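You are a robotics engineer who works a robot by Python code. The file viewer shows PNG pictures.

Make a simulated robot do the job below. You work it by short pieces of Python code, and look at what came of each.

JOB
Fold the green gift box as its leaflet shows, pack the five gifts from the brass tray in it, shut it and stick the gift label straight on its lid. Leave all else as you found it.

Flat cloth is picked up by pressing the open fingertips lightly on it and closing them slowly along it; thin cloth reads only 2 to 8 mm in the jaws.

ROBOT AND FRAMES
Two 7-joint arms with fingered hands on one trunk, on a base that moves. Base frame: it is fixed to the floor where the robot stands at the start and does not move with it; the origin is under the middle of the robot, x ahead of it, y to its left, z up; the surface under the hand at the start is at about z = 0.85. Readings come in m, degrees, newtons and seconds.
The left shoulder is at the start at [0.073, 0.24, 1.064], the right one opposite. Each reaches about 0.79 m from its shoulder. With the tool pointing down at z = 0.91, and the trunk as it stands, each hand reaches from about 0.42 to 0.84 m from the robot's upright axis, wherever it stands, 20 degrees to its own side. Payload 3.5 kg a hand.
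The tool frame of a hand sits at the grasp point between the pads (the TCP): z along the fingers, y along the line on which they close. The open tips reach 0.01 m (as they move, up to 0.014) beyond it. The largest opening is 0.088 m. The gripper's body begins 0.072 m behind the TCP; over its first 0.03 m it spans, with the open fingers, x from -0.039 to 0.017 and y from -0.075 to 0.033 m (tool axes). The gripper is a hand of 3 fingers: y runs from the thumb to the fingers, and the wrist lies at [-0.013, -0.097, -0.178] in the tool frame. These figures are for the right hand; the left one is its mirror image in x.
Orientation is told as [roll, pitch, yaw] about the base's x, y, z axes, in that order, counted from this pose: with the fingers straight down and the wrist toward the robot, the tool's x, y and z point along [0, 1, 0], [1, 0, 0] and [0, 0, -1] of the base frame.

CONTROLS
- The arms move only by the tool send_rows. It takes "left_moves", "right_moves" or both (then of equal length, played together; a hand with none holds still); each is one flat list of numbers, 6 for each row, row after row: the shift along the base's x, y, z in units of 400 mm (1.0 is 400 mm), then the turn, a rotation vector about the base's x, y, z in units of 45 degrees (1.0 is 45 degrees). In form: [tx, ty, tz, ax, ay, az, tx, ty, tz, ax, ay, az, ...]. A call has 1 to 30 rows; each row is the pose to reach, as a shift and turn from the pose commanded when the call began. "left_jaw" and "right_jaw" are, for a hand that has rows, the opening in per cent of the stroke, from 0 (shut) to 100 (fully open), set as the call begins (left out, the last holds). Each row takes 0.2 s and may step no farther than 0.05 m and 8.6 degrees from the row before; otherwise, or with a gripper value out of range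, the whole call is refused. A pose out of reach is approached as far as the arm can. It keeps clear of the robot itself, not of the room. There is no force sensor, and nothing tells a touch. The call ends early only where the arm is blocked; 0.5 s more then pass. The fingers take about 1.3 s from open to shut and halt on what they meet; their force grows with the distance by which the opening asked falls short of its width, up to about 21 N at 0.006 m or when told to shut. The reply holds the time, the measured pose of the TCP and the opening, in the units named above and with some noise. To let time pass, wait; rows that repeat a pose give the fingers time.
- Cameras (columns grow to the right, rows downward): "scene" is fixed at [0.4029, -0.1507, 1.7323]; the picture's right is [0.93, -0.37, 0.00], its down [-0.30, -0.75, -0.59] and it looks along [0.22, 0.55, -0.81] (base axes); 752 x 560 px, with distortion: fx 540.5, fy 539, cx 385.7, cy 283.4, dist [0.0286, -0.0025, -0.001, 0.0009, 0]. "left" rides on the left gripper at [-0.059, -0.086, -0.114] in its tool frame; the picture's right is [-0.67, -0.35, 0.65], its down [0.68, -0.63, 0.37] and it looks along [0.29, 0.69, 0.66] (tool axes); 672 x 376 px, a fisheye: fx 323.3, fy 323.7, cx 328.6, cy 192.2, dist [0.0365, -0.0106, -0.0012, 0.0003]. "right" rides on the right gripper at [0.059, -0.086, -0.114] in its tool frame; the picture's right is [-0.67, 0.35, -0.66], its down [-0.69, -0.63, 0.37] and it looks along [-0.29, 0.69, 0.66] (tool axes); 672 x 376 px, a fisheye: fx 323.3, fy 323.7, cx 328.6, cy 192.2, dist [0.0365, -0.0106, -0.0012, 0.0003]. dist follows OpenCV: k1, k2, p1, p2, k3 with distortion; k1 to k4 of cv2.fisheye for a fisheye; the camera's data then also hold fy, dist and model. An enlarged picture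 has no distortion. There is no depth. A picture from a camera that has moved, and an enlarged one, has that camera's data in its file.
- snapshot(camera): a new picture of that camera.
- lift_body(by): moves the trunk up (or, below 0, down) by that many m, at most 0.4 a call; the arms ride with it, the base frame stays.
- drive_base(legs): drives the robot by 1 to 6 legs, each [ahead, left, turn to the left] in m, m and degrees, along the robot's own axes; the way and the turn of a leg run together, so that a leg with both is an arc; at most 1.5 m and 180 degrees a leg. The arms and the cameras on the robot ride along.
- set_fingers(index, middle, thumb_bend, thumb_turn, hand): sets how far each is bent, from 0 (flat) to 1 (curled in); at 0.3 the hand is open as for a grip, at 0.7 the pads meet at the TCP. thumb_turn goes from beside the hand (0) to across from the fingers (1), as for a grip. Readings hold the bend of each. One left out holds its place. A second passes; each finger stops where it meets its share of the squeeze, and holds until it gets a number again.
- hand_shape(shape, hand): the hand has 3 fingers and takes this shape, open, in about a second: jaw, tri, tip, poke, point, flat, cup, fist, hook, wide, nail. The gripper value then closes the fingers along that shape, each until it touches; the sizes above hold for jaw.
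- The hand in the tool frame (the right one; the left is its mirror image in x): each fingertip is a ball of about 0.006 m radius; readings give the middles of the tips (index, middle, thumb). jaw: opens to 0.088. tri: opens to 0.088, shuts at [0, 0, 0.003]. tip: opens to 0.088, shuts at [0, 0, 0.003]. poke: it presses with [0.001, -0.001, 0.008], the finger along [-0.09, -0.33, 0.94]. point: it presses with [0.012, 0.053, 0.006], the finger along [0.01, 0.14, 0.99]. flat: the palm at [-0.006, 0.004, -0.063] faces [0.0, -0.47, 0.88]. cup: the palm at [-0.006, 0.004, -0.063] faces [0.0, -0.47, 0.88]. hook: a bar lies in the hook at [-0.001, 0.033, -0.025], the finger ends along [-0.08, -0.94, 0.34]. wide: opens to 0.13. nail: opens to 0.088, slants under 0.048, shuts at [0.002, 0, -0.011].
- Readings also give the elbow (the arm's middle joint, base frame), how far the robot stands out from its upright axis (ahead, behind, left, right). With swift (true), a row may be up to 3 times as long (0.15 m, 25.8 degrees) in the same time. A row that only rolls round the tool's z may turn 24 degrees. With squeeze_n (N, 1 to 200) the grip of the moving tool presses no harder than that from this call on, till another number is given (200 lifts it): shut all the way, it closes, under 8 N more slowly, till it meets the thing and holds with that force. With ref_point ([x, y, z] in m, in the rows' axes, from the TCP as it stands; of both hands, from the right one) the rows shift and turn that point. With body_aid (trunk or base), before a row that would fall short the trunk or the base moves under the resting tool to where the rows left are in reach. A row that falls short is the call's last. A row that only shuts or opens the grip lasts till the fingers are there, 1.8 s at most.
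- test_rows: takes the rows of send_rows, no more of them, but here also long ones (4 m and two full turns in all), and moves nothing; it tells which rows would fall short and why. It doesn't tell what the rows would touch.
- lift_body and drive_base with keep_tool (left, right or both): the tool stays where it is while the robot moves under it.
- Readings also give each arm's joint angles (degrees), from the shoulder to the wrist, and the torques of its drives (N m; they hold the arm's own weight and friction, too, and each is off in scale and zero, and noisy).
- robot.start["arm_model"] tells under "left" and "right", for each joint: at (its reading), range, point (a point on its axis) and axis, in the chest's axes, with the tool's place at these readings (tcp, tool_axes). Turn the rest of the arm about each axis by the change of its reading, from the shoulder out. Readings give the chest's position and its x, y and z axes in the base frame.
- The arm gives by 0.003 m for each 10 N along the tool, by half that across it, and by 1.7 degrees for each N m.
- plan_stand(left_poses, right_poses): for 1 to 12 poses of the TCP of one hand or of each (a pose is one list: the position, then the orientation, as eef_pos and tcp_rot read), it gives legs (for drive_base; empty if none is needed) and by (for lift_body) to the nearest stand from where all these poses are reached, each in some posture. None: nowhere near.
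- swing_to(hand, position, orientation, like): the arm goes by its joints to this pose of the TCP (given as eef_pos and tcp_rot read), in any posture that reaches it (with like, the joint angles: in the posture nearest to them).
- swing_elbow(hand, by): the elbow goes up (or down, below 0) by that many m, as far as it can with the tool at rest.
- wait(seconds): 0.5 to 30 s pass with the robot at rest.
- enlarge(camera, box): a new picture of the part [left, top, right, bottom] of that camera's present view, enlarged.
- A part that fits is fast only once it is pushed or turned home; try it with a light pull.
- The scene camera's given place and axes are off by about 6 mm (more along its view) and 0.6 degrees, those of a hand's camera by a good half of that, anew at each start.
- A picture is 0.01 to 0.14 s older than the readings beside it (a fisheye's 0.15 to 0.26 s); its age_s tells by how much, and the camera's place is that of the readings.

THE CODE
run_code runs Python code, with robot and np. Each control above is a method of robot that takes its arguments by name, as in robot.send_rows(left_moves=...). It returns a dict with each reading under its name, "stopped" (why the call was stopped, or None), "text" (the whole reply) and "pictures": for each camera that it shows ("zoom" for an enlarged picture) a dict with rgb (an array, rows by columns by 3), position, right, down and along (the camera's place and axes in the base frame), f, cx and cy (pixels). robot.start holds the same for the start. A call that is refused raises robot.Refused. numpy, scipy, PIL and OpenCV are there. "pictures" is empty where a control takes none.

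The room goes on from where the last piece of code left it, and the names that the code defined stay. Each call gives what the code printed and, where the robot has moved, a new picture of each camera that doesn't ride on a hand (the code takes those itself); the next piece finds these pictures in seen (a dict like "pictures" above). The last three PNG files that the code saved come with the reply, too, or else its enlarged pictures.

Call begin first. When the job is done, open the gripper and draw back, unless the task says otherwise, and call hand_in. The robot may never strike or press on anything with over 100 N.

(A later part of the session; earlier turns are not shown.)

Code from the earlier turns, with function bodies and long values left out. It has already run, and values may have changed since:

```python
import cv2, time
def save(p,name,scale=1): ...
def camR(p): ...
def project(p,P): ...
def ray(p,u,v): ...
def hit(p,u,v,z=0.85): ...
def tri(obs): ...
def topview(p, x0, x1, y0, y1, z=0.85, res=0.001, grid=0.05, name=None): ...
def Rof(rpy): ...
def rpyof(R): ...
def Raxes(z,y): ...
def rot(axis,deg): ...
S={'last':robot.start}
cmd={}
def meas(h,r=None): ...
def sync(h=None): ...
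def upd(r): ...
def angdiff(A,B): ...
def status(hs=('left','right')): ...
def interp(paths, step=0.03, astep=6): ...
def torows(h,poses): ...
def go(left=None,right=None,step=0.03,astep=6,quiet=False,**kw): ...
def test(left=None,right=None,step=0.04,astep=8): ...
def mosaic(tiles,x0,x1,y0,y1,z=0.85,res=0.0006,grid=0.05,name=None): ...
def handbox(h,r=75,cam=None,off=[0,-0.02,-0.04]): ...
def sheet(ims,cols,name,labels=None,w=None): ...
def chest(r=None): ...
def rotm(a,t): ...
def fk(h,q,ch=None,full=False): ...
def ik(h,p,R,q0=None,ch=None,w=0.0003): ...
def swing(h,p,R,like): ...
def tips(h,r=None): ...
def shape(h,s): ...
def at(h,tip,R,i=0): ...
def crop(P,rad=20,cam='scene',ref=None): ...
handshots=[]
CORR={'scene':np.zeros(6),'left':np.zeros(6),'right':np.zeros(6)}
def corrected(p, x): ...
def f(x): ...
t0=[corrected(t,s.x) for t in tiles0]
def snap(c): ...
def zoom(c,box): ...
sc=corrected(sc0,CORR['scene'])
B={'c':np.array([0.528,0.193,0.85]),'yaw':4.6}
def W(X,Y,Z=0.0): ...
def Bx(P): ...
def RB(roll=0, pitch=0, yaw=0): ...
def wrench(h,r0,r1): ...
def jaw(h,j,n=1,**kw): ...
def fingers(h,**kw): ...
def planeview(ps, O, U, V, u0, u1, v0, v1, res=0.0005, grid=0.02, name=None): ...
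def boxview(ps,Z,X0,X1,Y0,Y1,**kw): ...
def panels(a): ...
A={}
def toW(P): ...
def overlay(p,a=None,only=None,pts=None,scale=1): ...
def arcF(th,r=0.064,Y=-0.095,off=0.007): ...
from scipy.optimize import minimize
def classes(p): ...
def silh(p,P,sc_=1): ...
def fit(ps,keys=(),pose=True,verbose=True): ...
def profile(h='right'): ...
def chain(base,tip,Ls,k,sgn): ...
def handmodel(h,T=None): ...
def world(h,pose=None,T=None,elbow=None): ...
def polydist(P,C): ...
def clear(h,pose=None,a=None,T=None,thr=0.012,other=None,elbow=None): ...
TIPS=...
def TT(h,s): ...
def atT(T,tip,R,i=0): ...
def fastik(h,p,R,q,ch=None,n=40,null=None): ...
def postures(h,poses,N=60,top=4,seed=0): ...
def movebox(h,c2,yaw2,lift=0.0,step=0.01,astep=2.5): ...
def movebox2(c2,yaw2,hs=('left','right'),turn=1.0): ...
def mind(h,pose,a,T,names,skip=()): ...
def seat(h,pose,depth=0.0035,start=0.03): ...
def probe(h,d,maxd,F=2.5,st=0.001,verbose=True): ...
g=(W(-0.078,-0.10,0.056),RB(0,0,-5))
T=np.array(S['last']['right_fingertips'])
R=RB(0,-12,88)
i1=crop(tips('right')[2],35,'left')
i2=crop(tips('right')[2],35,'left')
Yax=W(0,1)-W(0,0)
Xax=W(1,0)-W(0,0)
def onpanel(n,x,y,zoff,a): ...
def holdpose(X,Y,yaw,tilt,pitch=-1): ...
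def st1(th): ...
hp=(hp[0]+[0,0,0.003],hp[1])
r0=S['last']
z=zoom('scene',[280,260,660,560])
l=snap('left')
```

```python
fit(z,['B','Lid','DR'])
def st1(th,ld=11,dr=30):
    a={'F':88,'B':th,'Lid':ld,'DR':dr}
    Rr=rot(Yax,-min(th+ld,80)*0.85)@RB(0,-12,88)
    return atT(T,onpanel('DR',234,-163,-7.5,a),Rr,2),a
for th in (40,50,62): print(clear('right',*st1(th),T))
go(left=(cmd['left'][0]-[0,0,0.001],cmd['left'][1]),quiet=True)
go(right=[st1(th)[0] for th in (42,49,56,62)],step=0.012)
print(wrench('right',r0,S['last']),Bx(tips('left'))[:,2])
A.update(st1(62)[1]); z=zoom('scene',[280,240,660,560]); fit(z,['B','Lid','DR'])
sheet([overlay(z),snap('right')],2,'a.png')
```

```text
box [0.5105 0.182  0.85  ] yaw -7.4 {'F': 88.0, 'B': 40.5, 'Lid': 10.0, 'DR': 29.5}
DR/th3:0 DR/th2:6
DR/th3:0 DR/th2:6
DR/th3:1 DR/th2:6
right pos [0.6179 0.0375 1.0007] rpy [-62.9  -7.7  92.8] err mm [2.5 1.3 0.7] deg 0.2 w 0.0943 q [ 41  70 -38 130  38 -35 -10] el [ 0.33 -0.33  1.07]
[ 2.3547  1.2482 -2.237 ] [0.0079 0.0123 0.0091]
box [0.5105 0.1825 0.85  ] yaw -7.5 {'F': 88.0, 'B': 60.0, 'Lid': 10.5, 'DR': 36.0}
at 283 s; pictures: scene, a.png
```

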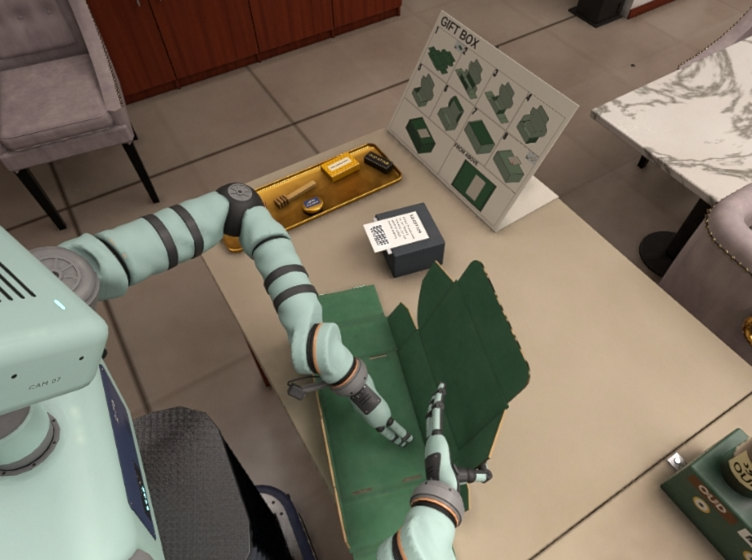

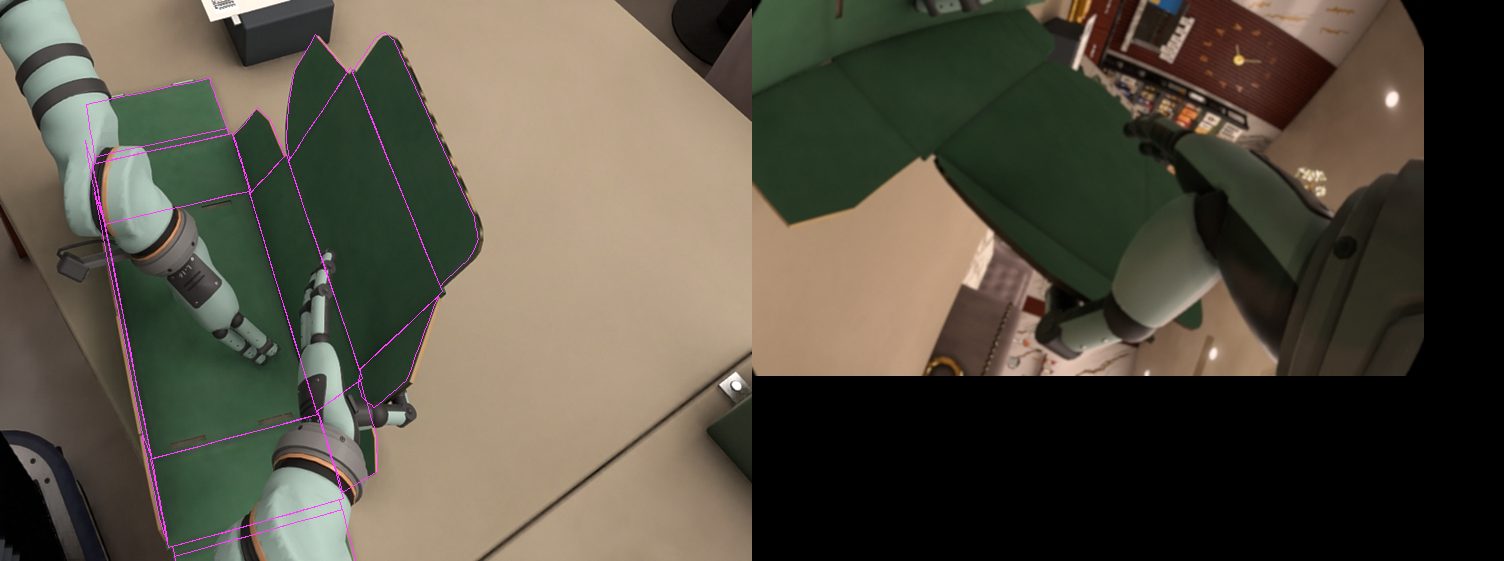

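```python
print(clear('right',*st1(78,11,40),T,other=world('left')))
go(right=[st1(th,11,dr)[0] for th,dr in ((66,37),(72,39),(78,40))],step=0.012)
A.update(st1(76,11,40)[1]); z1=zoom('scene',[280,240,660,560]); fit(z1,['B','Lid','DR']); i1=overlay(z1)
go(right=[st1(th,ld,dr)[0] for th,ld,dr in ((66,8,30),(55,4,20),(44,0,10),(38,0,6))],step=0.012)
go(right=(cmd['right'][0]-Yax*0.04,cmd['right'][1]),step=0.015)
A.update({'B':42,'Lid':0,'DR':8}); z=zoom('scene',[280,240,660,560]); fit(z,['B','Lid','DR'])
sheet([i1,overlay(z)],2,'a.png')
```

```text
DR/th3:1 DR/th2:9
right pos [0.5674 0.0473 1.0067] rpy [-69.   -7.   93.5] err mm [ 2.5 -0.   0.8] deg 0.3 w 0.0946 q [ 31  67 -32 141  27 -43  -6] el [ 0.31 -0.33  1.03]
box [0.509 0.185 0.85 ] yaw -7.5 {'F': 88.0, 'B': 76.0, 'Lid': 11.0, 'DR': 44.0}
right pos [0.6978 0.0263 0.9429] rpy [-33.3 -11.6  87.5] err mm [2.1 2.  0.3] deg 0.3 w 0.0935 q [ 67  68 -63  98 106 -30 -49] el [ 0.4  -0.29  1.12]
right pos [ 0.6925 -0.0147  0.9438] rpy [-33.3 -11.6  87.5] err mm [1.6 0.7 1.2] deg 0.3 w 0.093 q [ 61  72 -57  98 116 -33 -59] el [ 0.37 -0.31  1.11]
box [0.51  0.181 0.85 ] yaw -7.5 {'F': 88.0, 'B': 40.0, 'Lid': -10.0, 'DR': 27.0}
at 293 s; pictures: scene, a.png
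```

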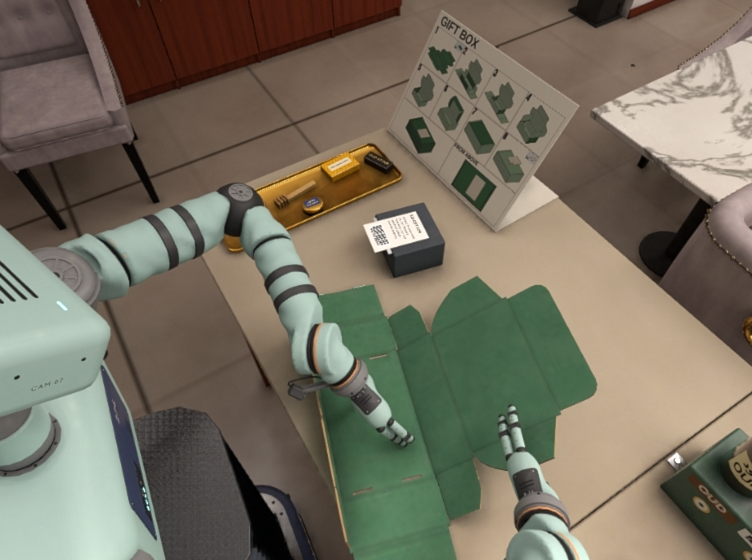

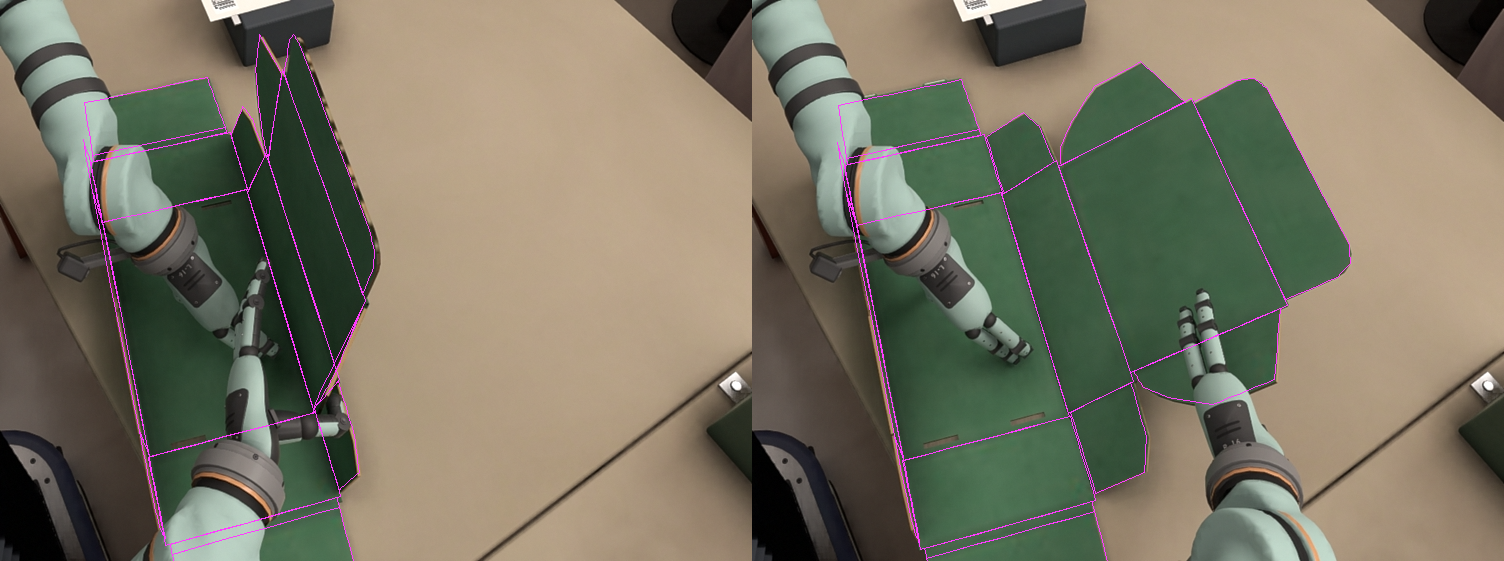

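```python
go(right=[(cmd['right'][0]-Yax*0.10+[0,0,0.03],cmd['right'][1]),(np.array([0.58,-0.2,1.03]),RB(0,-20,75))])
shape('right','flat'); fingers('right',index=0.45,middle=0.45); upd(robot.wait(seconds=1.5)); T=np.array(S['last']['right_fingertips']); print(T); TIPS['paw']=T.copy()
def Ran(a,n,h='right'):
    a=np.array(a,float); a/=np.linalg.norm(a); n=np.array(n,float); n-=a*(n@a); n/=np.linalg.norm(n)
    return Raxes(0.8*a+0.6*n,0.6*a-0.8*n)
def st2(th,r,Y=-0.045,phi=25,psi=8,off=7.5):
    a={'F':87,'B':th,'Lid':np.interp(th,[40,90,126],[-8,0,5]),'DR':27}
    t=np.radians(np.clip(th,55,100)); d=Xax*np.cos(t)+np.array([0,0,np.sin(t)]); n=-Xax*np.sin(t)+np.array([0,0,np.cos(t)])
    ax=Yax*np.cos(np.radians(phi))-d*np.sin(np.radians(phi))+n*np.tan(np.radians(psi))
    Rr=Ran(ax,n); P=onpanel('B' if r<75 else 'Lid',78+r,Y*1000,-off,a)
    return (P-Rr@((T[0]+T[1])/2),Rr),a
for psi in (5,12):
  for th,r,off in ((40,92,18),(40,92,8),(55,85,8),(70,72,8),(90,66,8),(110,66,8),(126,66,8)):
    ps,a=st2(th,r,phi=np.interp(th,[40,90],[22,12]),psi=psi,off=off); print(psi,th,clear('right',ps,a,T))
a={'F':87,'B':126,'Lid':5,'DR':27}; res=[]
for X in np.arange(-0.03,0.03,0.01):
  for yaw in (-90,-75,-60,-45,-35):
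    for tilt in (20,25,30,35,40,45):
        hp=holdpose(X,-0.03,yaw,tilt); TL=TT('left','jaw')
        res.append((min(mind('left',hp,a,TL,['F','FL'])+0.006,mind('left',hp,a,TL,['B','BL','Lid','DL','Tuck'])),X,yaw,tilt))
res.sort(reverse=True); print([tuple(np.round(x,3).tolist()) for x in res[:8]])
```

```text
right pos [ 0.5841 -0.2011  1.0319] rpy [ -0.3 -20.1  67.8] err mm [ 4.1 -1.1  1.9] deg 0.4 w 0.093 q [ 20  94  -9  92 165 -74 -48] el [ 0.25 -0.38  1.16]
[[ 0.0057  0.0335  0.0025]
 [-0.0091  0.0334  0.0031]
 [ 0.0348  0.0477 -0.0391]]
5 40 DR/cam:-1 Lid/th1:4 DR/th1:4 Lid/idx3:8 DR/palm:10
5 40 DR/th1:-5 Lid/th1:-5 Lid/idx3:-2 DR/palm:1 Lid/mid3:4 Lid/th2:4 DR/wrist:5 DR/cam:5 Lid/palm:7 B/mid3:8 DR/th2:9 Lid/idx2:11
5 55 Lid/idx3:1 Lid/mid3:1 B/mid3:2 DR/cam:7 DR/th1:10 Lid/th1:10 B/idx3:12
5 70 B/mid3:1 Lid/idx3:1 B/idx3:2 Lid/mid3:6
5 90 B/mid3:1 B/idx3:1 Lid/idx3:1 BR/wrist:3 BR/palm:7 Lid/mid3:11
5 110 B/mid3:0 B/idx3:2 Lid/idx3:3 BR/wrist:3 BR/palm:8 Lid/mid3:10
5 126 B/mid3:-2 BR/wrist:3 B/idx3:4 Lid/idx3:5 Lid/mid3:9 BR/palm:10 B/mid2:11
12 40 DR/cam:3 Lid/idx3:9
12 40 Lid/idx3:-1 DR/cam:1 Lid/th1:3 DR/th1:3 Lid/mid3:3 B/mid3:8 Lid/th2:11 Lid/idx2:11
12 55 Lid/idx3:1 Lid/mid3:1 B/mid3:2 B/idx3:12
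12 70 B/mid3:1 Lid/idx3:1 B/idx3:2 Lid/mid3:6
12 90 B/mid3:1 B/idx3:1 Lid/idx3:1 Lid/mid3:11
12 110 B/mid3:-1 B/idx3:3 Lid/idx3:3 Lid/mid3:10
12 126 B/mid3:-2 B/idx3:4 Lid/idx3:5 Lid/mid3:9 B/mid2:11
[(0.007, -0.02, -35.0, 25.0), (0.007, -0.02, -45.0, 25.0), (0.007, 0.01, -75.0, 40.0), (0.005, -0.01, -35.0, 30.0), (0.005, 0.02, -60.0, 40.0), (0.004, 0.0, -35.0, 35.0), (0.004, 0.0, -45.0, 30.0), (0.004, 0.01, -60.0, 35.0)]
at 301 s; pictures: scene
```

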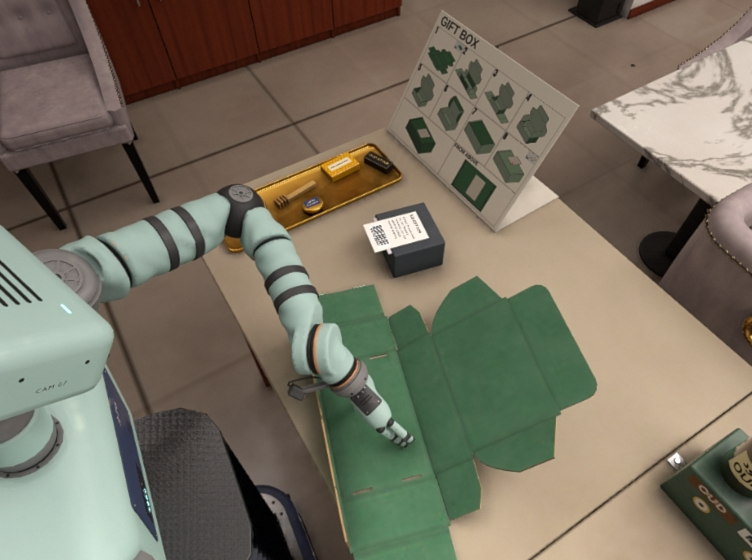

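```python
hp=holdpose(-0.015,-0.025,-45,26,pitch=-2.5); hp=(hp[0]+[0,0,0.0035],hp[1])
go(left=[(cmd['left'][0]+[0,0,0.03],cmd['left'][1]),(hp[0]+[0,0,0.02],hp[1]),(hp[0]+[0,0,0.010],hp[1])]); l0=S['last']
go(left=(hp[0]-[0,0,0.0055],hp[1])); print(wrench('left',l0,S['last']),Bx(tips('left')))
print(clear('left',a={'F':87,'B':126,'Lid':5,'DR':27},thr=0.02,elbow=S['last']['left_elbow']))
def S2(th,r,off=7.5,Y=-0.045): return st2(th,r,Y=Y,phi=np.interp(th,[40,90],[22,12]),psi=13,off=off)[0]
p0=S2(40,92,18,Y=-0.22); pre=(p0[0]+[0,0,0.07],p0[1])
path=[pre,p0,S2(40,92,16),S2(40,92),S2(55,85),S2(70,72),S2(90,66),S2(110,66),S2(126,66)]
Q=postures('right',path,N=40,top=4)
print(test(right=path))
```

```text
left pos [0.4949 0.157  0.8744] rpy [ 25.9  -2.5 -52.7] err mm [ 3.  -1.2  0.4] deg 0.2 w 0.0817 q [ 74  32 -80 125  52 -98  75] el [0.41 0.48 1.05]
left pos [0.4941 0.1576 0.8595] rpy [ 26.1  -2.1 -52.7] err mm [ 2.2 -0.6  1. ] deg 0.5 w 0.0818 q [ 74  32 -81 124  50 -97  75] el [0.41 0.48 1.04]
[-1.1276  0.2708  7.4054] [[ 0.0198 -0.0619  0.0082]
 [ 0.0295 -0.0534  0.0129]
 [-0.0464  0.0125  0.0072]]
F/palm:-2 base/th3:-2 base/idx3:0 table/th3:0 table/idx3:2 F/th1:4 base/mid3:4 table/mid3:6 Tuck/arm:7 F/wrist:10 F/th2:11 Tuck/wrist:11 base/idx2:12 base/th2:14 table/idx2:14 Lid/wrist:14 F/th3:15 table/th2:16 base/mid2:17 Lid/palm:18 B/mid1:19 B/mid2:19 Lid/mid1:19 Lid/mid2:19 table/mid2:19
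right hand would fall short: row 9, 10, 11, 12, 13, 14, 15, 16 (row 9: joint 5 at its end (1 is at the shoulder); short by 0.008 m and 8.0 degrees; another posture of the arm reaches the last pose; with body_aid the robot looks for a place from which the rows are in reach)
right fingertips at the last pose, as now bent (base frame): [[0.55, 0.132, 0.915], [0.553, 0.13, 0.902], [0.583, 0.118, 0.954]]
at 306 s; pictures: scene
```

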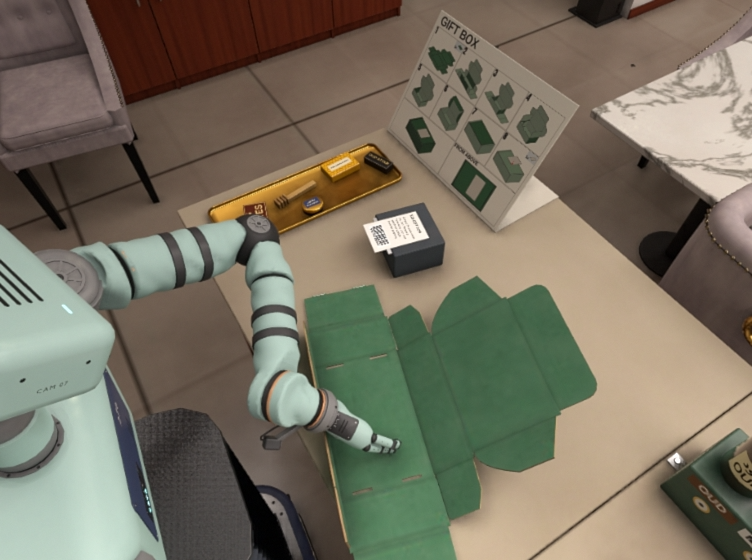

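```python
def wrist(h,ps): return ps[0]+ps[1]@np.array([-0.0126 if h=='right' else 0.0126,-0.097,-0.178])
sh=fk('right',S['last']['right_joint angles'],full=True)[2]; print(sh[1],np.linalg.norm(sh[3]-sh[1]),np.linalg.norm(sh[5]-sh[3]))
for ps in path: print(wrist('right',ps),np.linalg.norm(wrist('right',ps)-sh[1]).round(3),rpyof(ps[1]))
Q=postures('right',path[2:],N=40,top=4)
```

```text
[ 0.1681 -0.088   1.1355] 0.3025232474491515 0.2872904953060817
[ 0.6992 -0.2713  0.99  ] 0.58 [107.5889  37.1788  55.9414]
[ 0.6992 -0.2713  0.92  ] 0.602 [107.5889  37.1788  55.9414]
[ 0.721  -0.0976  0.9217] 0.593 [107.5889  37.1788  55.9414]
[ 0.7165 -0.097   0.9289] 0.586 [107.5889  37.1788  55.9414]
[ 0.6895 -0.097   0.9333] 0.559 [108.9979  35.001   55.0506]
[ 0.6547 -0.0954  0.9437] 0.523 [95.9763 24.7386 47.1208]
[ 0.617  -0.0935  0.9513] 0.485 [82.1991  9.1469 42.3449]
[ 0.5874 -0.0897  0.9588] 0.455 [74.633   2.558  41.5711]
[ 0.5704 -0.0875  0.952 ] 0.442 [74.633   2.558  41.5711]
margin 16 [  79   31 -110   27 -124 -109   43] -> [  85   62 -110   96 -139  -49  -43] el [ 0.47 -0.12  1.05] [ 0.43 -0.25  1.14]
margin 16 [  79   31 -110   27 -124 -109   43] -> [  86   61 -111   96 -138  -49  -44] el [ 0.47 -0.12  1.06] [ 0.43 -0.25  1.14]
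margin 14 [  81   30 -118   27 -115 -110   42] -> [  93   58 -123   96 -125  -54  -51] el [ 0.47 -0.12  1.06] [ 0.45 -0.23  1.17]
margin 12 [  77   32 -101   27 -132 -108   45] -> [  77   63  -99   96 -152  -46  -35] el [ 0.47 -0.13  1.05] [ 0.42 -0.27  1.12]
at 306 s; pictures: none, as the robot has not moved
```

```python
hcmd=cmd['left']
go(left=(hcmd[0]+[0,0,0.008],hcmd[1]),quiet=True)
r=upd(robot.drive_base(legs=[[0,0,13]],keep_tool='left')); print(r['stopped'],r['robot x, y, heading']); sync(); status()
go(left=(hcmd[0]-[0,0,0.0015],hcmd[1]),step=0.004); print(Bx(tips('left')))
p0=S2(40,92,18,Y=-0.22); pre=(p0[0]+[0,0,0.07],p0[1]); path[:2]=[pre,p0]
Q=postures('right',path,N=50,top=4)
print(clear('left',a={'F':87,'B':126,'Lid':5,'DR':27},thr=0.015,elbow=S['last']['left_elbow']))
```

```text
None [0.0869, 0.1502, 18.1]
left pos [0.4942 0.1582 0.8664] rpy [ 26.2  -2.7 -52.5] err mm [0. 0. 0.] deg 0.0 w 0.0861 q [ 79  20 -82 114  50 -87  64] el [0.36 0.48 1.05]
right pos [ 0.6509 -0.0791  1.0311] rpy [ -0.4 -20.   81.1] err mm [0. 0. 0.] deg 0.0 w 0.0384 q [ 19  92  -7  92 164 -75 -46] el [ 0.37 -0.32  1.15]
left pos [0.4918 0.1559 0.8592] rpy [ 26.1  -2.4 -52.5] err mm [-0.1 -2.3  2.2] deg 0.1 w 0.0814 q [ 78  19 -82 114  49 -87  64] el [0.36 0.49 1.04]
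[[ 0.0173 -0.0644  0.007 ]
 [ 0.0275 -0.0552  0.0129]
 [-0.0481  0.0106  0.0085]]
margin 4 [  67   81  -95   60 -132 -116   44] -> [  61   82  -88  109 -151  -42  -42] el [ 0.45 -0.27  1.14] [ 0.44 -0.27  1.13]
margin 4 [ 67  81 -95  60 -29 116 146] -> [ 54  82 -79 108   0  41 123] el [ 0.45 -0.27  1.14] [ 0.43 -0.28  1.11]
margin 3 [  70   81 -100   60 -129 -116   42] -> [  66   82  -95  109 -146  -43  -45] el [ 0.45 -0.26  1.14] [ 0.45 -0.27  1.14]
margin 3 [  73   81 -106   60 -126 -117   41] -> [  72   82 -102  108 -141  -44  -49] el [ 0.46 -0.26  1.15] [ 0.45 -0.26  1.15]
F/palm:-4 base/idx3:-3 base/th3:-2 table/idx3:-1 table/th3:0 base/mid3:3 F/th1:4 table/mid3:5 F/wrist:8 F/th2:9 base/idx2:9 table/idx2:11 Tuck/wrist:12 F/th3:14 base/th2:14 Lid/wrist:15
at 311 s; pictures: scene
```

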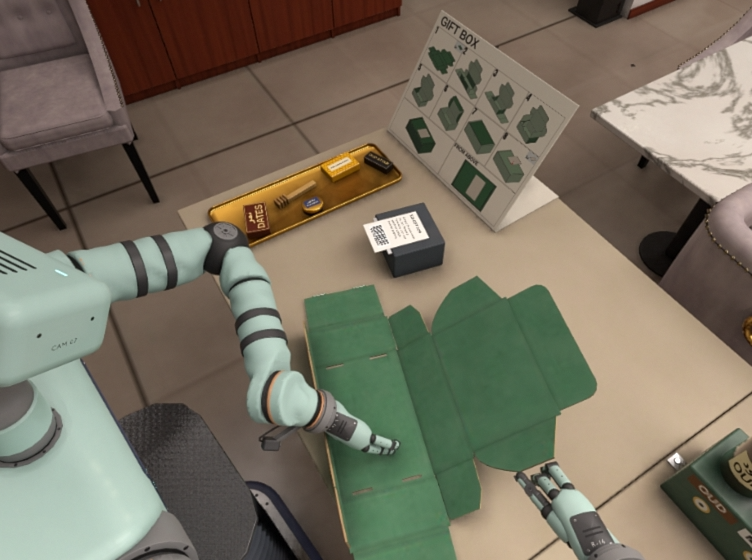

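```python
go(right=(np.array([0.62,-0.22,1.10]),cmd['right'][1]))
pre2=(pre[0]+[-0.03,-0.03,0.10],pre[1]); q,e=fastik('right',*pre2,Q[1]); print(q,e)
swing('right',*pre2,q)
print(test(right=path))
```

```text
right pos [ 0.6245 -0.1922  1.0855] rpy [ -0.4 -20.2  80.9] err mm [  4.5  27.8 -14.5] deg 0.3 w 0.0384 q [  21   70   35   80  164 -134   -4] el [ 0.38 -0.31  1.05]
[ 75.0336  97.5546 -93.5928  74.4781 -30.9292 117.4653 154.4207] 1.826638525779398e-05
right pos [ 0.5967 -0.1116  1.0831] rpy [107.5  37.   55.8] err mm [0. 0. 0.] deg 0.0 w 0.0385 q [ 69  97 -87  74 -32 118 155] el [ 0.4 -0.3  1.2]
every row is in reach
right fingertips at the last pose, as now bent (base frame): [[0.548, 0.132, 0.916], [0.551, 0.129, 0.901], [0.582, 0.118, 0.954]]
at 317 s; pictures: scene
```

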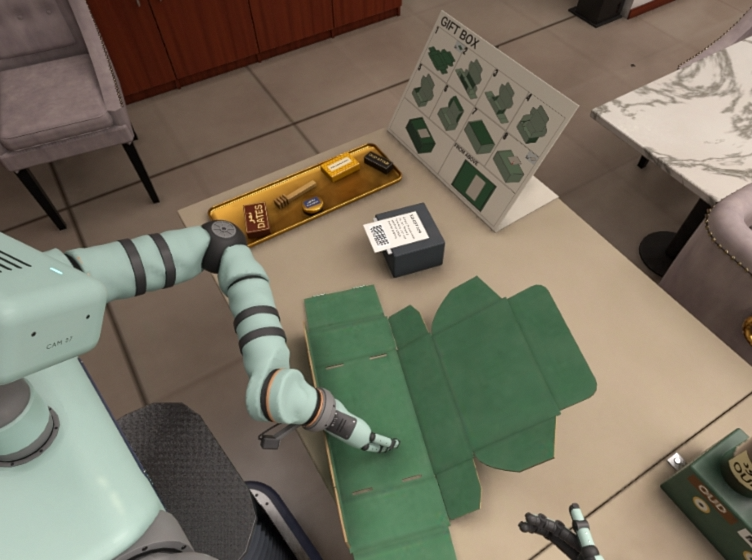

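```python
l=snap('left')
sheet([topview(handshots[3][1],0.35,1.05,-0.6,0.1,z=0.85,res=0.0015),topview(Rr0 if 'Rr0' in dir() else l,0.35,1.05,-0.6,0.1,z=0.85,res=0.0015),l],3,'a.png')
print(hit(sc,700,560,0.85),hit(sc,665,485,0.85),hit(sc,600,560,0.85))
```

```text
[ 0.8831 -0.2003  0.85  ] [ 0.9063 -0.0946  0.85  ] [ 0.7467 -0.1473  0.85  ]
at 319 s; pictures: none, as the robot has not moved
```

View /workdir/runs/start0/a.png

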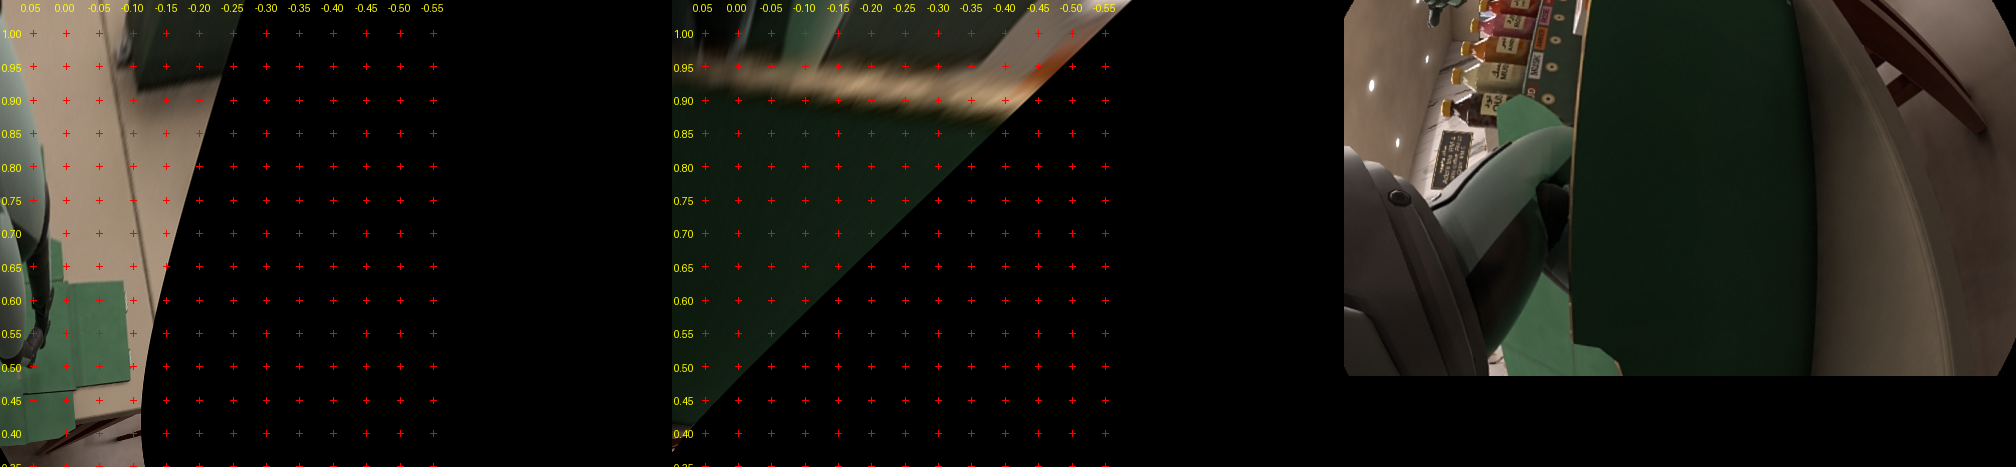

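```python
p_,R_=meas('right',robot.start)
c0={'position':p_+R_@np.array([0.059,-0.086,-0.114]),'right':R_@np.array([-0.67,0.35,-0.66]),'down':R_@np.array([-0.69,-0.63,0.37]),'along':R_@np.array([-0.29,0.69,0.66]),'f':323.3,'fy':323.7,'cx':328.6,'cy':192.2,'dist':[0.0365,-0.0106,-0.0012,0.0003],'model':'fisheye'}
for n,(u,v) in {'pink plug':(575,515),'black plug':(645,522),'green plug':(618,462),'orange':(652,458),'pink box':(672,428),'seam':(490,560),'seam2':(540,320)}.items(): print(n,hit(c0,u/1.5,v/1.5,0.85))
_go=go
def go(left=None,right=None,tol=0.012,**kw):
    ok=_go(left=left,right=right,**kw)
    for h,w in (('left',left),('right',right)):
        if w is not None and ok:
            p,Rm=meas(h)
            if np.linalg.norm(p-cmd[h][0])>tol or angdiff(Rm,cmd[h][1])>4:
                print('SHORT',h,np.round((p-cmd[h][0])*1000),[x for x in S['last']['text'].split('\n') if 'short' in x or 'reach' in x]); sync(h); ok=False
    return ok
```

```text
pink plug [ 0.5687 -0.2223  0.85  ]
black plug [ 0.6175 -0.3396  0.85  ]
green plug [ 0.6567 -0.2658  0.85  ]
orange [ 0.6996 -0.3283  0.85  ]
pink box [ 0.7678 -0.3625  0.85  ]
seam [ 0.4849 -0.1438  0.85  ]
seam2 [ 0.7255 -0.096   0.85  ]
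at 319 s; pictures: none, as the robot has not moved
```

```python
def tilt(ps,ax,deg,T_=None):
    c=ps[0]+ps[1]@((T[0]+T[1])/2 if T_ is None else T_); Rr=rot(ax,deg); return (c+Rr@(ps[0]-c),Rr@ps[1])
e1=tilt(S2(40,95,16,Y=-0.20),Xax,-16); e0=(e1[0]+[0,0,0.10]-Yax*0.01,e1[1]); e2=tilt(S2(40,95,18,Y=-0.14),Xax,-10); e3=tilt(S2(40,95,18,Y=-0.09),Xax,-2); e4=S2(40,92,15)
a={'F':87,'B':40,'Lid':-10,'DR':27}
ok=True
for ps in interp({'right':[e0,e1,e2,e3,e4]},0.035,8)['right']: print(np.round(wrist('right',ps),2),clear('right',ps,a,T,thr=0.006))
print(test(right=[e0,e1,e2,e3,e4]+path[3:]))
```

```text
[ 0.68 -0.28  1.09] 
[ 0.69 -0.27  1.08] 
[ 0.7  -0.25  1.08] 
[ 0.7  -0.24  1.05] 
[ 0.7  -0.24  1.01] 
[ 0.71 -0.24  0.98] 
[ 0.71 -0.21  0.97] 
[ 0.71 -0.18  0.96] 
[ 0.72 -0.16  0.94] 
[ 0.72 -0.14  0.93] 
[ 0.72 -0.12  0.93] 
[ 0.72 -0.1   0.92] DR/cam:2 Lid/idx3:5
every row is in reach
right fingertips at the last pose, as now bent (base frame): [[0.548, 0.132, 0.916], [0.551, 0.129, 0.901], [0.582, 0.118, 0.954]]
at 321 s; pictures: scene
```

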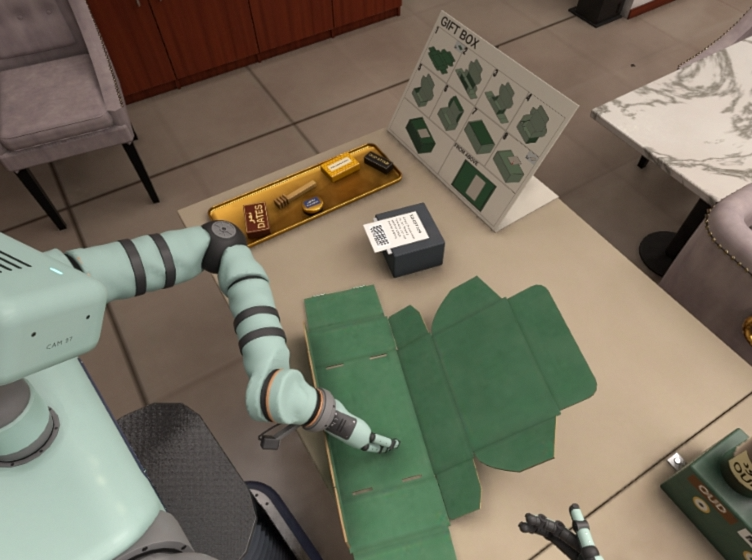

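```python
go(left=(cmd['left'][0]-[0,0,0.0015],cmd['left'][1]),quiet=True); print(wrench('left',l0,S['last']))
if go(right=[e0,e1,e2,e3,e4],step=0.02):
    r0=S['last']
    go(right=[S2(45,90),S2(55,85),S2(70,72),S2(83,68),S2(96,66)],step=0.012); print(wrench('right',r0,S['last']),Bx(tips('left'))[:,2])
A.update({'B':93,'Lid':0,'DR':27}); z=zoom('scene',[280,200,660,560]); fit(z,['B','Lid']); overlay(z).save('a.png')
```

```text
[-0.852  -0.0258 15.175 ]
right pos [0.6503 0.0941 0.9167] rpy [107.8  37.2  56.3] err mm [1.7 1.8 0.4] deg 0.3 w 0.0385 q [ 66  62 -87  61 -20  89 162] el [ 0.5  -0.19  1.08]
right pos [0.5606 0.1031 0.9222] rpy [77.5  5.1 41.7] err mm [ 1.7  0.8 -0.5] deg 0.2 w 0.0413 q [ 52  80 -72 101  -8  48 133] el [ 0.43 -0.27  1.11]
[5.4983 1.3201 2.4912] [0.0089 0.016  0.0099]
box [0.5095 0.185  0.85  ] yaw -7.7 {'F': 88.0, 'B': 93.5, 'Lid': 0.0, 'DR': 27.0}
at 332 s; pictures: scene, a.png
```

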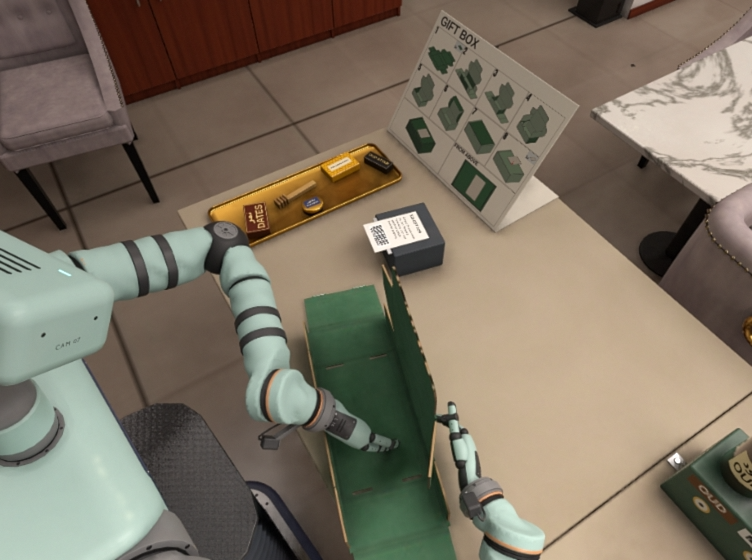

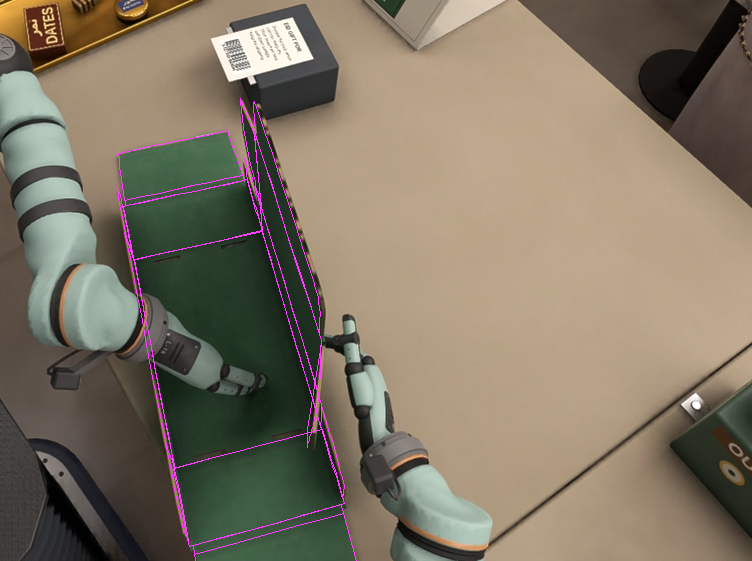

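```python
go(right=[S2(106,66),S2(116,65),S2(126,64)],step=0.010); print(wrench('right',r0,S['last']),Bx(tips('left'))[:,2])
A.update({'B':123,'Lid':3}); z=zoom('scene',[260,200,640,560]); fit(z,['B','Lid']); i1=overlay(z)
upd(robot.wait(seconds=1))
go(right=[S2(112,66),S2(98,66),S2(84,68),S2(72,72)],step=0.012)
A.update({'B':90,'Lid':0}); z=zoom('scene',[260,200,640,560]); fit(z,['B','Lid']); sheet([i1,overlay(z)],2,'a.png')
```

```text
right pos [0.5297 0.1107 0.9112] rpy [74.7  2.6 41.3] err mm [3.6 0.3 0.1] deg 0.3 w 0.0409 q [ 48  81 -70 109  -6  40 129] el [ 0.43 -0.28  1.1 ]
[ 7.5509 -0.4275  2.2768] [0.0069 0.0124 0.0082]
box [0.507  0.1845 0.85  ] yaw -6.9 {'F': 88.0, 'B': 123.0, 'Lid': 3.0, 'DR': 27.0}
right pos [0.5902 0.1032 0.9335] rpy [94.4 23.4 46.4] err mm [0.7 0.1 1.8] deg 0.2 w 0.0411 q [ 60  75 -80  89 -11  63 152] el [ 0.46 -0.25  1.1 ]
box [0.509  0.1845 0.85  ] yaw -7.4 {'F': 88.0, 'B': 90.0, 'Lid': 0.0, 'DR': 27.0}
at 339 s; pictures: scene, a.png
```

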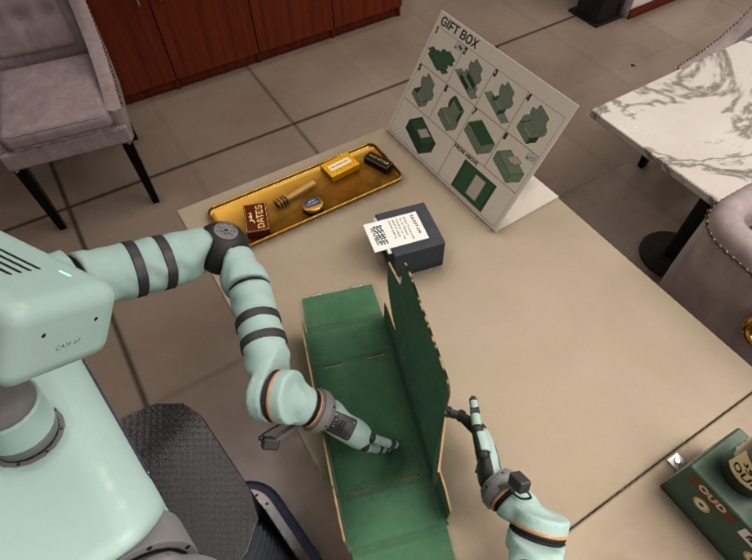

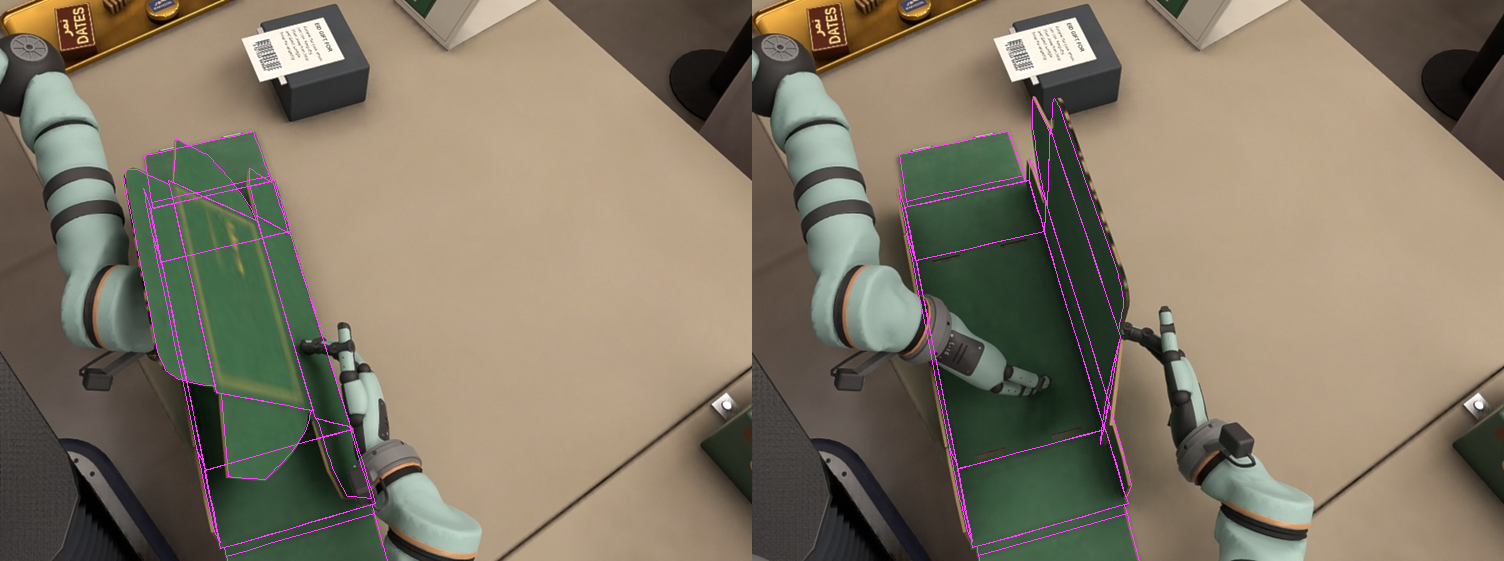

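```python
Yax=W(0,1)-W(0,0); Xax=W(1,0)-W(0,0); Zax=np.array([0,0,1.])
p,Rr=cmd['right']
go(right=[(p-Yax*0.08+Xax*0.01+Zax*0.02,Rr),(p-Yax*0.19+Zax*0.10-Xax*0.03,Rr)])
hp=holdpose(-0.005,0.025,-70,8,pitch=-1.8); hp=(hp[0]+[0,0,0.001],hp[1])
print(clear('left',hp,{'F':86,'B':90,'BR':125,'FR':125,'DR':20},thr=0.02))
go(left=[(cmd['left'][0]+[0,0,0.025]+Xax*0.01,cmd['left'][1]),(hp[0]+[0,0,0.02],hp[1]),(hp[0]+[0,0,0.010],hp[1])]); l0=S['last']
go(left=(hp[0]-[0,0,0.004],hp[1])); print(wrench('left',l0,S['last']),Bx(tips('left')))
shape('right','point'); upd(robot.wait(seconds=1)); T=np.array(S['last']['right_fingertips'])
def flap(h,n,th,yaw,pitch=-20,r=60,z=47,off=7.5,T_=None):
    s=1 if n[1]=='L' else -1; f=-1 if n[0]=='F' else 1; a=dict(A); a[n]=th
    P=onpanel(n,f*(78+z),s*(118+r),-off,a)
    return atT(T if T_ is None else T_,P,RB(0,pitch,yaw)),a
for n,y0,y1 in (('BR',108,72),('FR',60,80)):
    for th in (0,30,60,90,122):
        ps,a=flap('right',n,th,np.interp(th,[0,90],[y0,y1])); print(n,th,clear('right',ps,a,T,other=world('left')))
z=zoom('scene',[260,200,640,560]); l=snap('left'); fit([z],['F','DR','Lid','B']); sheet([overlay(z),overlay(l,scale=1.12)],2,'a.png')
```

```text
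right pos [ 0.5382 -0.0826  1.0312] rpy [94.6 23.4 46.4] err mm [ 2.7 -1.1 -0.5] deg 0.2 w 0.0409 q [ 53 106 -78  96 -17  94 140] el [ 0.36 -0.32  1.21]
base/idx3:0 base/th3:1 table/idx3:2 table/th3:3 base/mid3:3 table/mid3:5 base/idx2:14 table/idx2:16 base/mid2:18 base/th2:20 table/mid2:20
left pos [0.5063 0.2109 0.8717] rpy [  7.9  -1.8 -77.6] err mm [-0.9  1.   0.2] deg 0.3 w 0.0877 q [ 83  36 -80 105  91 -49   1] el [0.34 0.56 1.1 ]
left pos [0.5052 0.2106 0.8604] rpy [  7.9  -1.7 -77.6] err mm [-2.   0.7  2.9] deg 0.3 w 0.0877 q [ 82  36 -80 104  89 -48   0] el [0.34 0.56 1.09]
[-0.7907  1.9333 10.5556] [[ 0.0046 -0.0229  0.0091]
 [ 0.0193 -0.0181  0.0103]
 [-0.0246  0.0737  0.008 ]]
BR 0 BR/idx3:1 BR/idx2:1
BR 30 BR/idx3:0 BR/idx2:2
BR 60 BR/idx3:0 BR/idx2:2
BR 90 BR/idx3:0 BR/idx2:3
BR 122 BR/idx3:1 BR/idx2:2
FR 0 FR/idx2:0 FR/idx3:0
FR 30 FR/idx3:0 FR/idx2:1
FR 60 FR/idx3:0 FR/idx2:2
FR 90 FR/idx3:0 FR/idx2:3
FR 122 FR/idx3:1 FR/idx2:2
box [0.509  0.1845 0.85  ] yaw -7.5 {'F': 88.5, 'B': 90.0, 'Lid': 0.0, 'DR': 27.0}
at 349 s; pictures: scene, a.png
```

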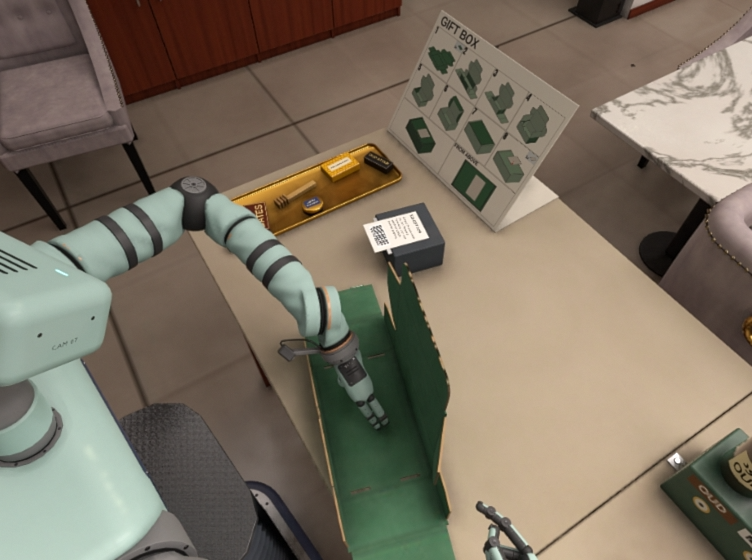

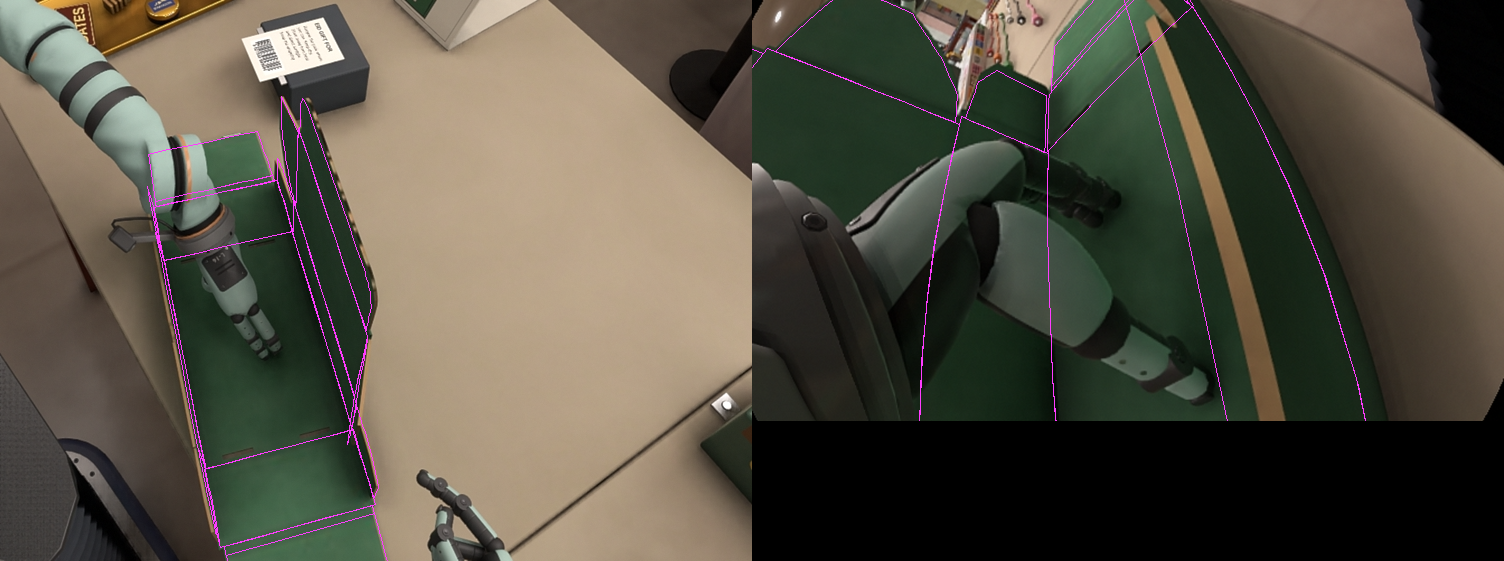

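```python
def classes(p):
    im=cv2.GaussianBlur(p['rgb'],(3,3),0).astype(float)+1; r,g,b=im[...,0],im[...,1],im[...,2]
    green=(g>1.28*r)&(g>1.22*b)&(g>18)
    edge=(r>1.7*b)&(r<1.5*g)&(g>1.35*b)&(r>70)&(r>g)
    table=(r>1.06*g)&(g>1.04*b)&(r>50)&(r<1.58*b)
    return green|edge,table
Bs,As=dict(B),dict(A)
B['c']=np.array([0.528,0.195,0.85]); B['yaw']=4.6; A.clear(); fit(t0)
P=panels({}); data=[]
for h,p in handshots:
    g,t=classes(p); data.append((p,(t.astype(np.float32)-g.astype(np.float32))/255))
scale=np.array([.001]*3+[np.radians(.1)]*3)
def f(x): return sum(float((silh(corrected(p,x*scale),P)*w).sum()) for p,w in data)+3*(x[:3]@x[:3]/9+x[3:]@x[3:]/9)
s=minimize(f,np.zeros(6),method='Powell',options={'xtol':0.05,'ftol':1e-6,'maxfev':1500}); print(s.x,s.fun,f(np.zeros(6)))
CORR['left']=s.x*scale
sheet([overlay(corrected(p,CORR['left']),{}) for h,p in handshots[1:5]],2,'a.png')
B.update(Bs); A.clear(); A.update(As); A['F']=84
z=zoom('scene',[260,200,640,560]); l=snap('left'); fit([z],['F','DR','Lid','B']); sheet([overlay(z),overlay(l,scale=1.12)],2,'b.png')
```

```text
box [0.528 0.196 0.85 ] yaw 4.8 {}
[-2.9351  2.6185  3.5056 -5.2521  0.4311  0.8999] -564794.6962801331 -552965.845703125
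box [0.508  0.1845 0.85  ] yaw -7.4 {'F': 84.5, 'B': 90.0, 'Lid': -0.5, 'DR': 22.0}
at 349 s; pictures: a.png, b.png
```

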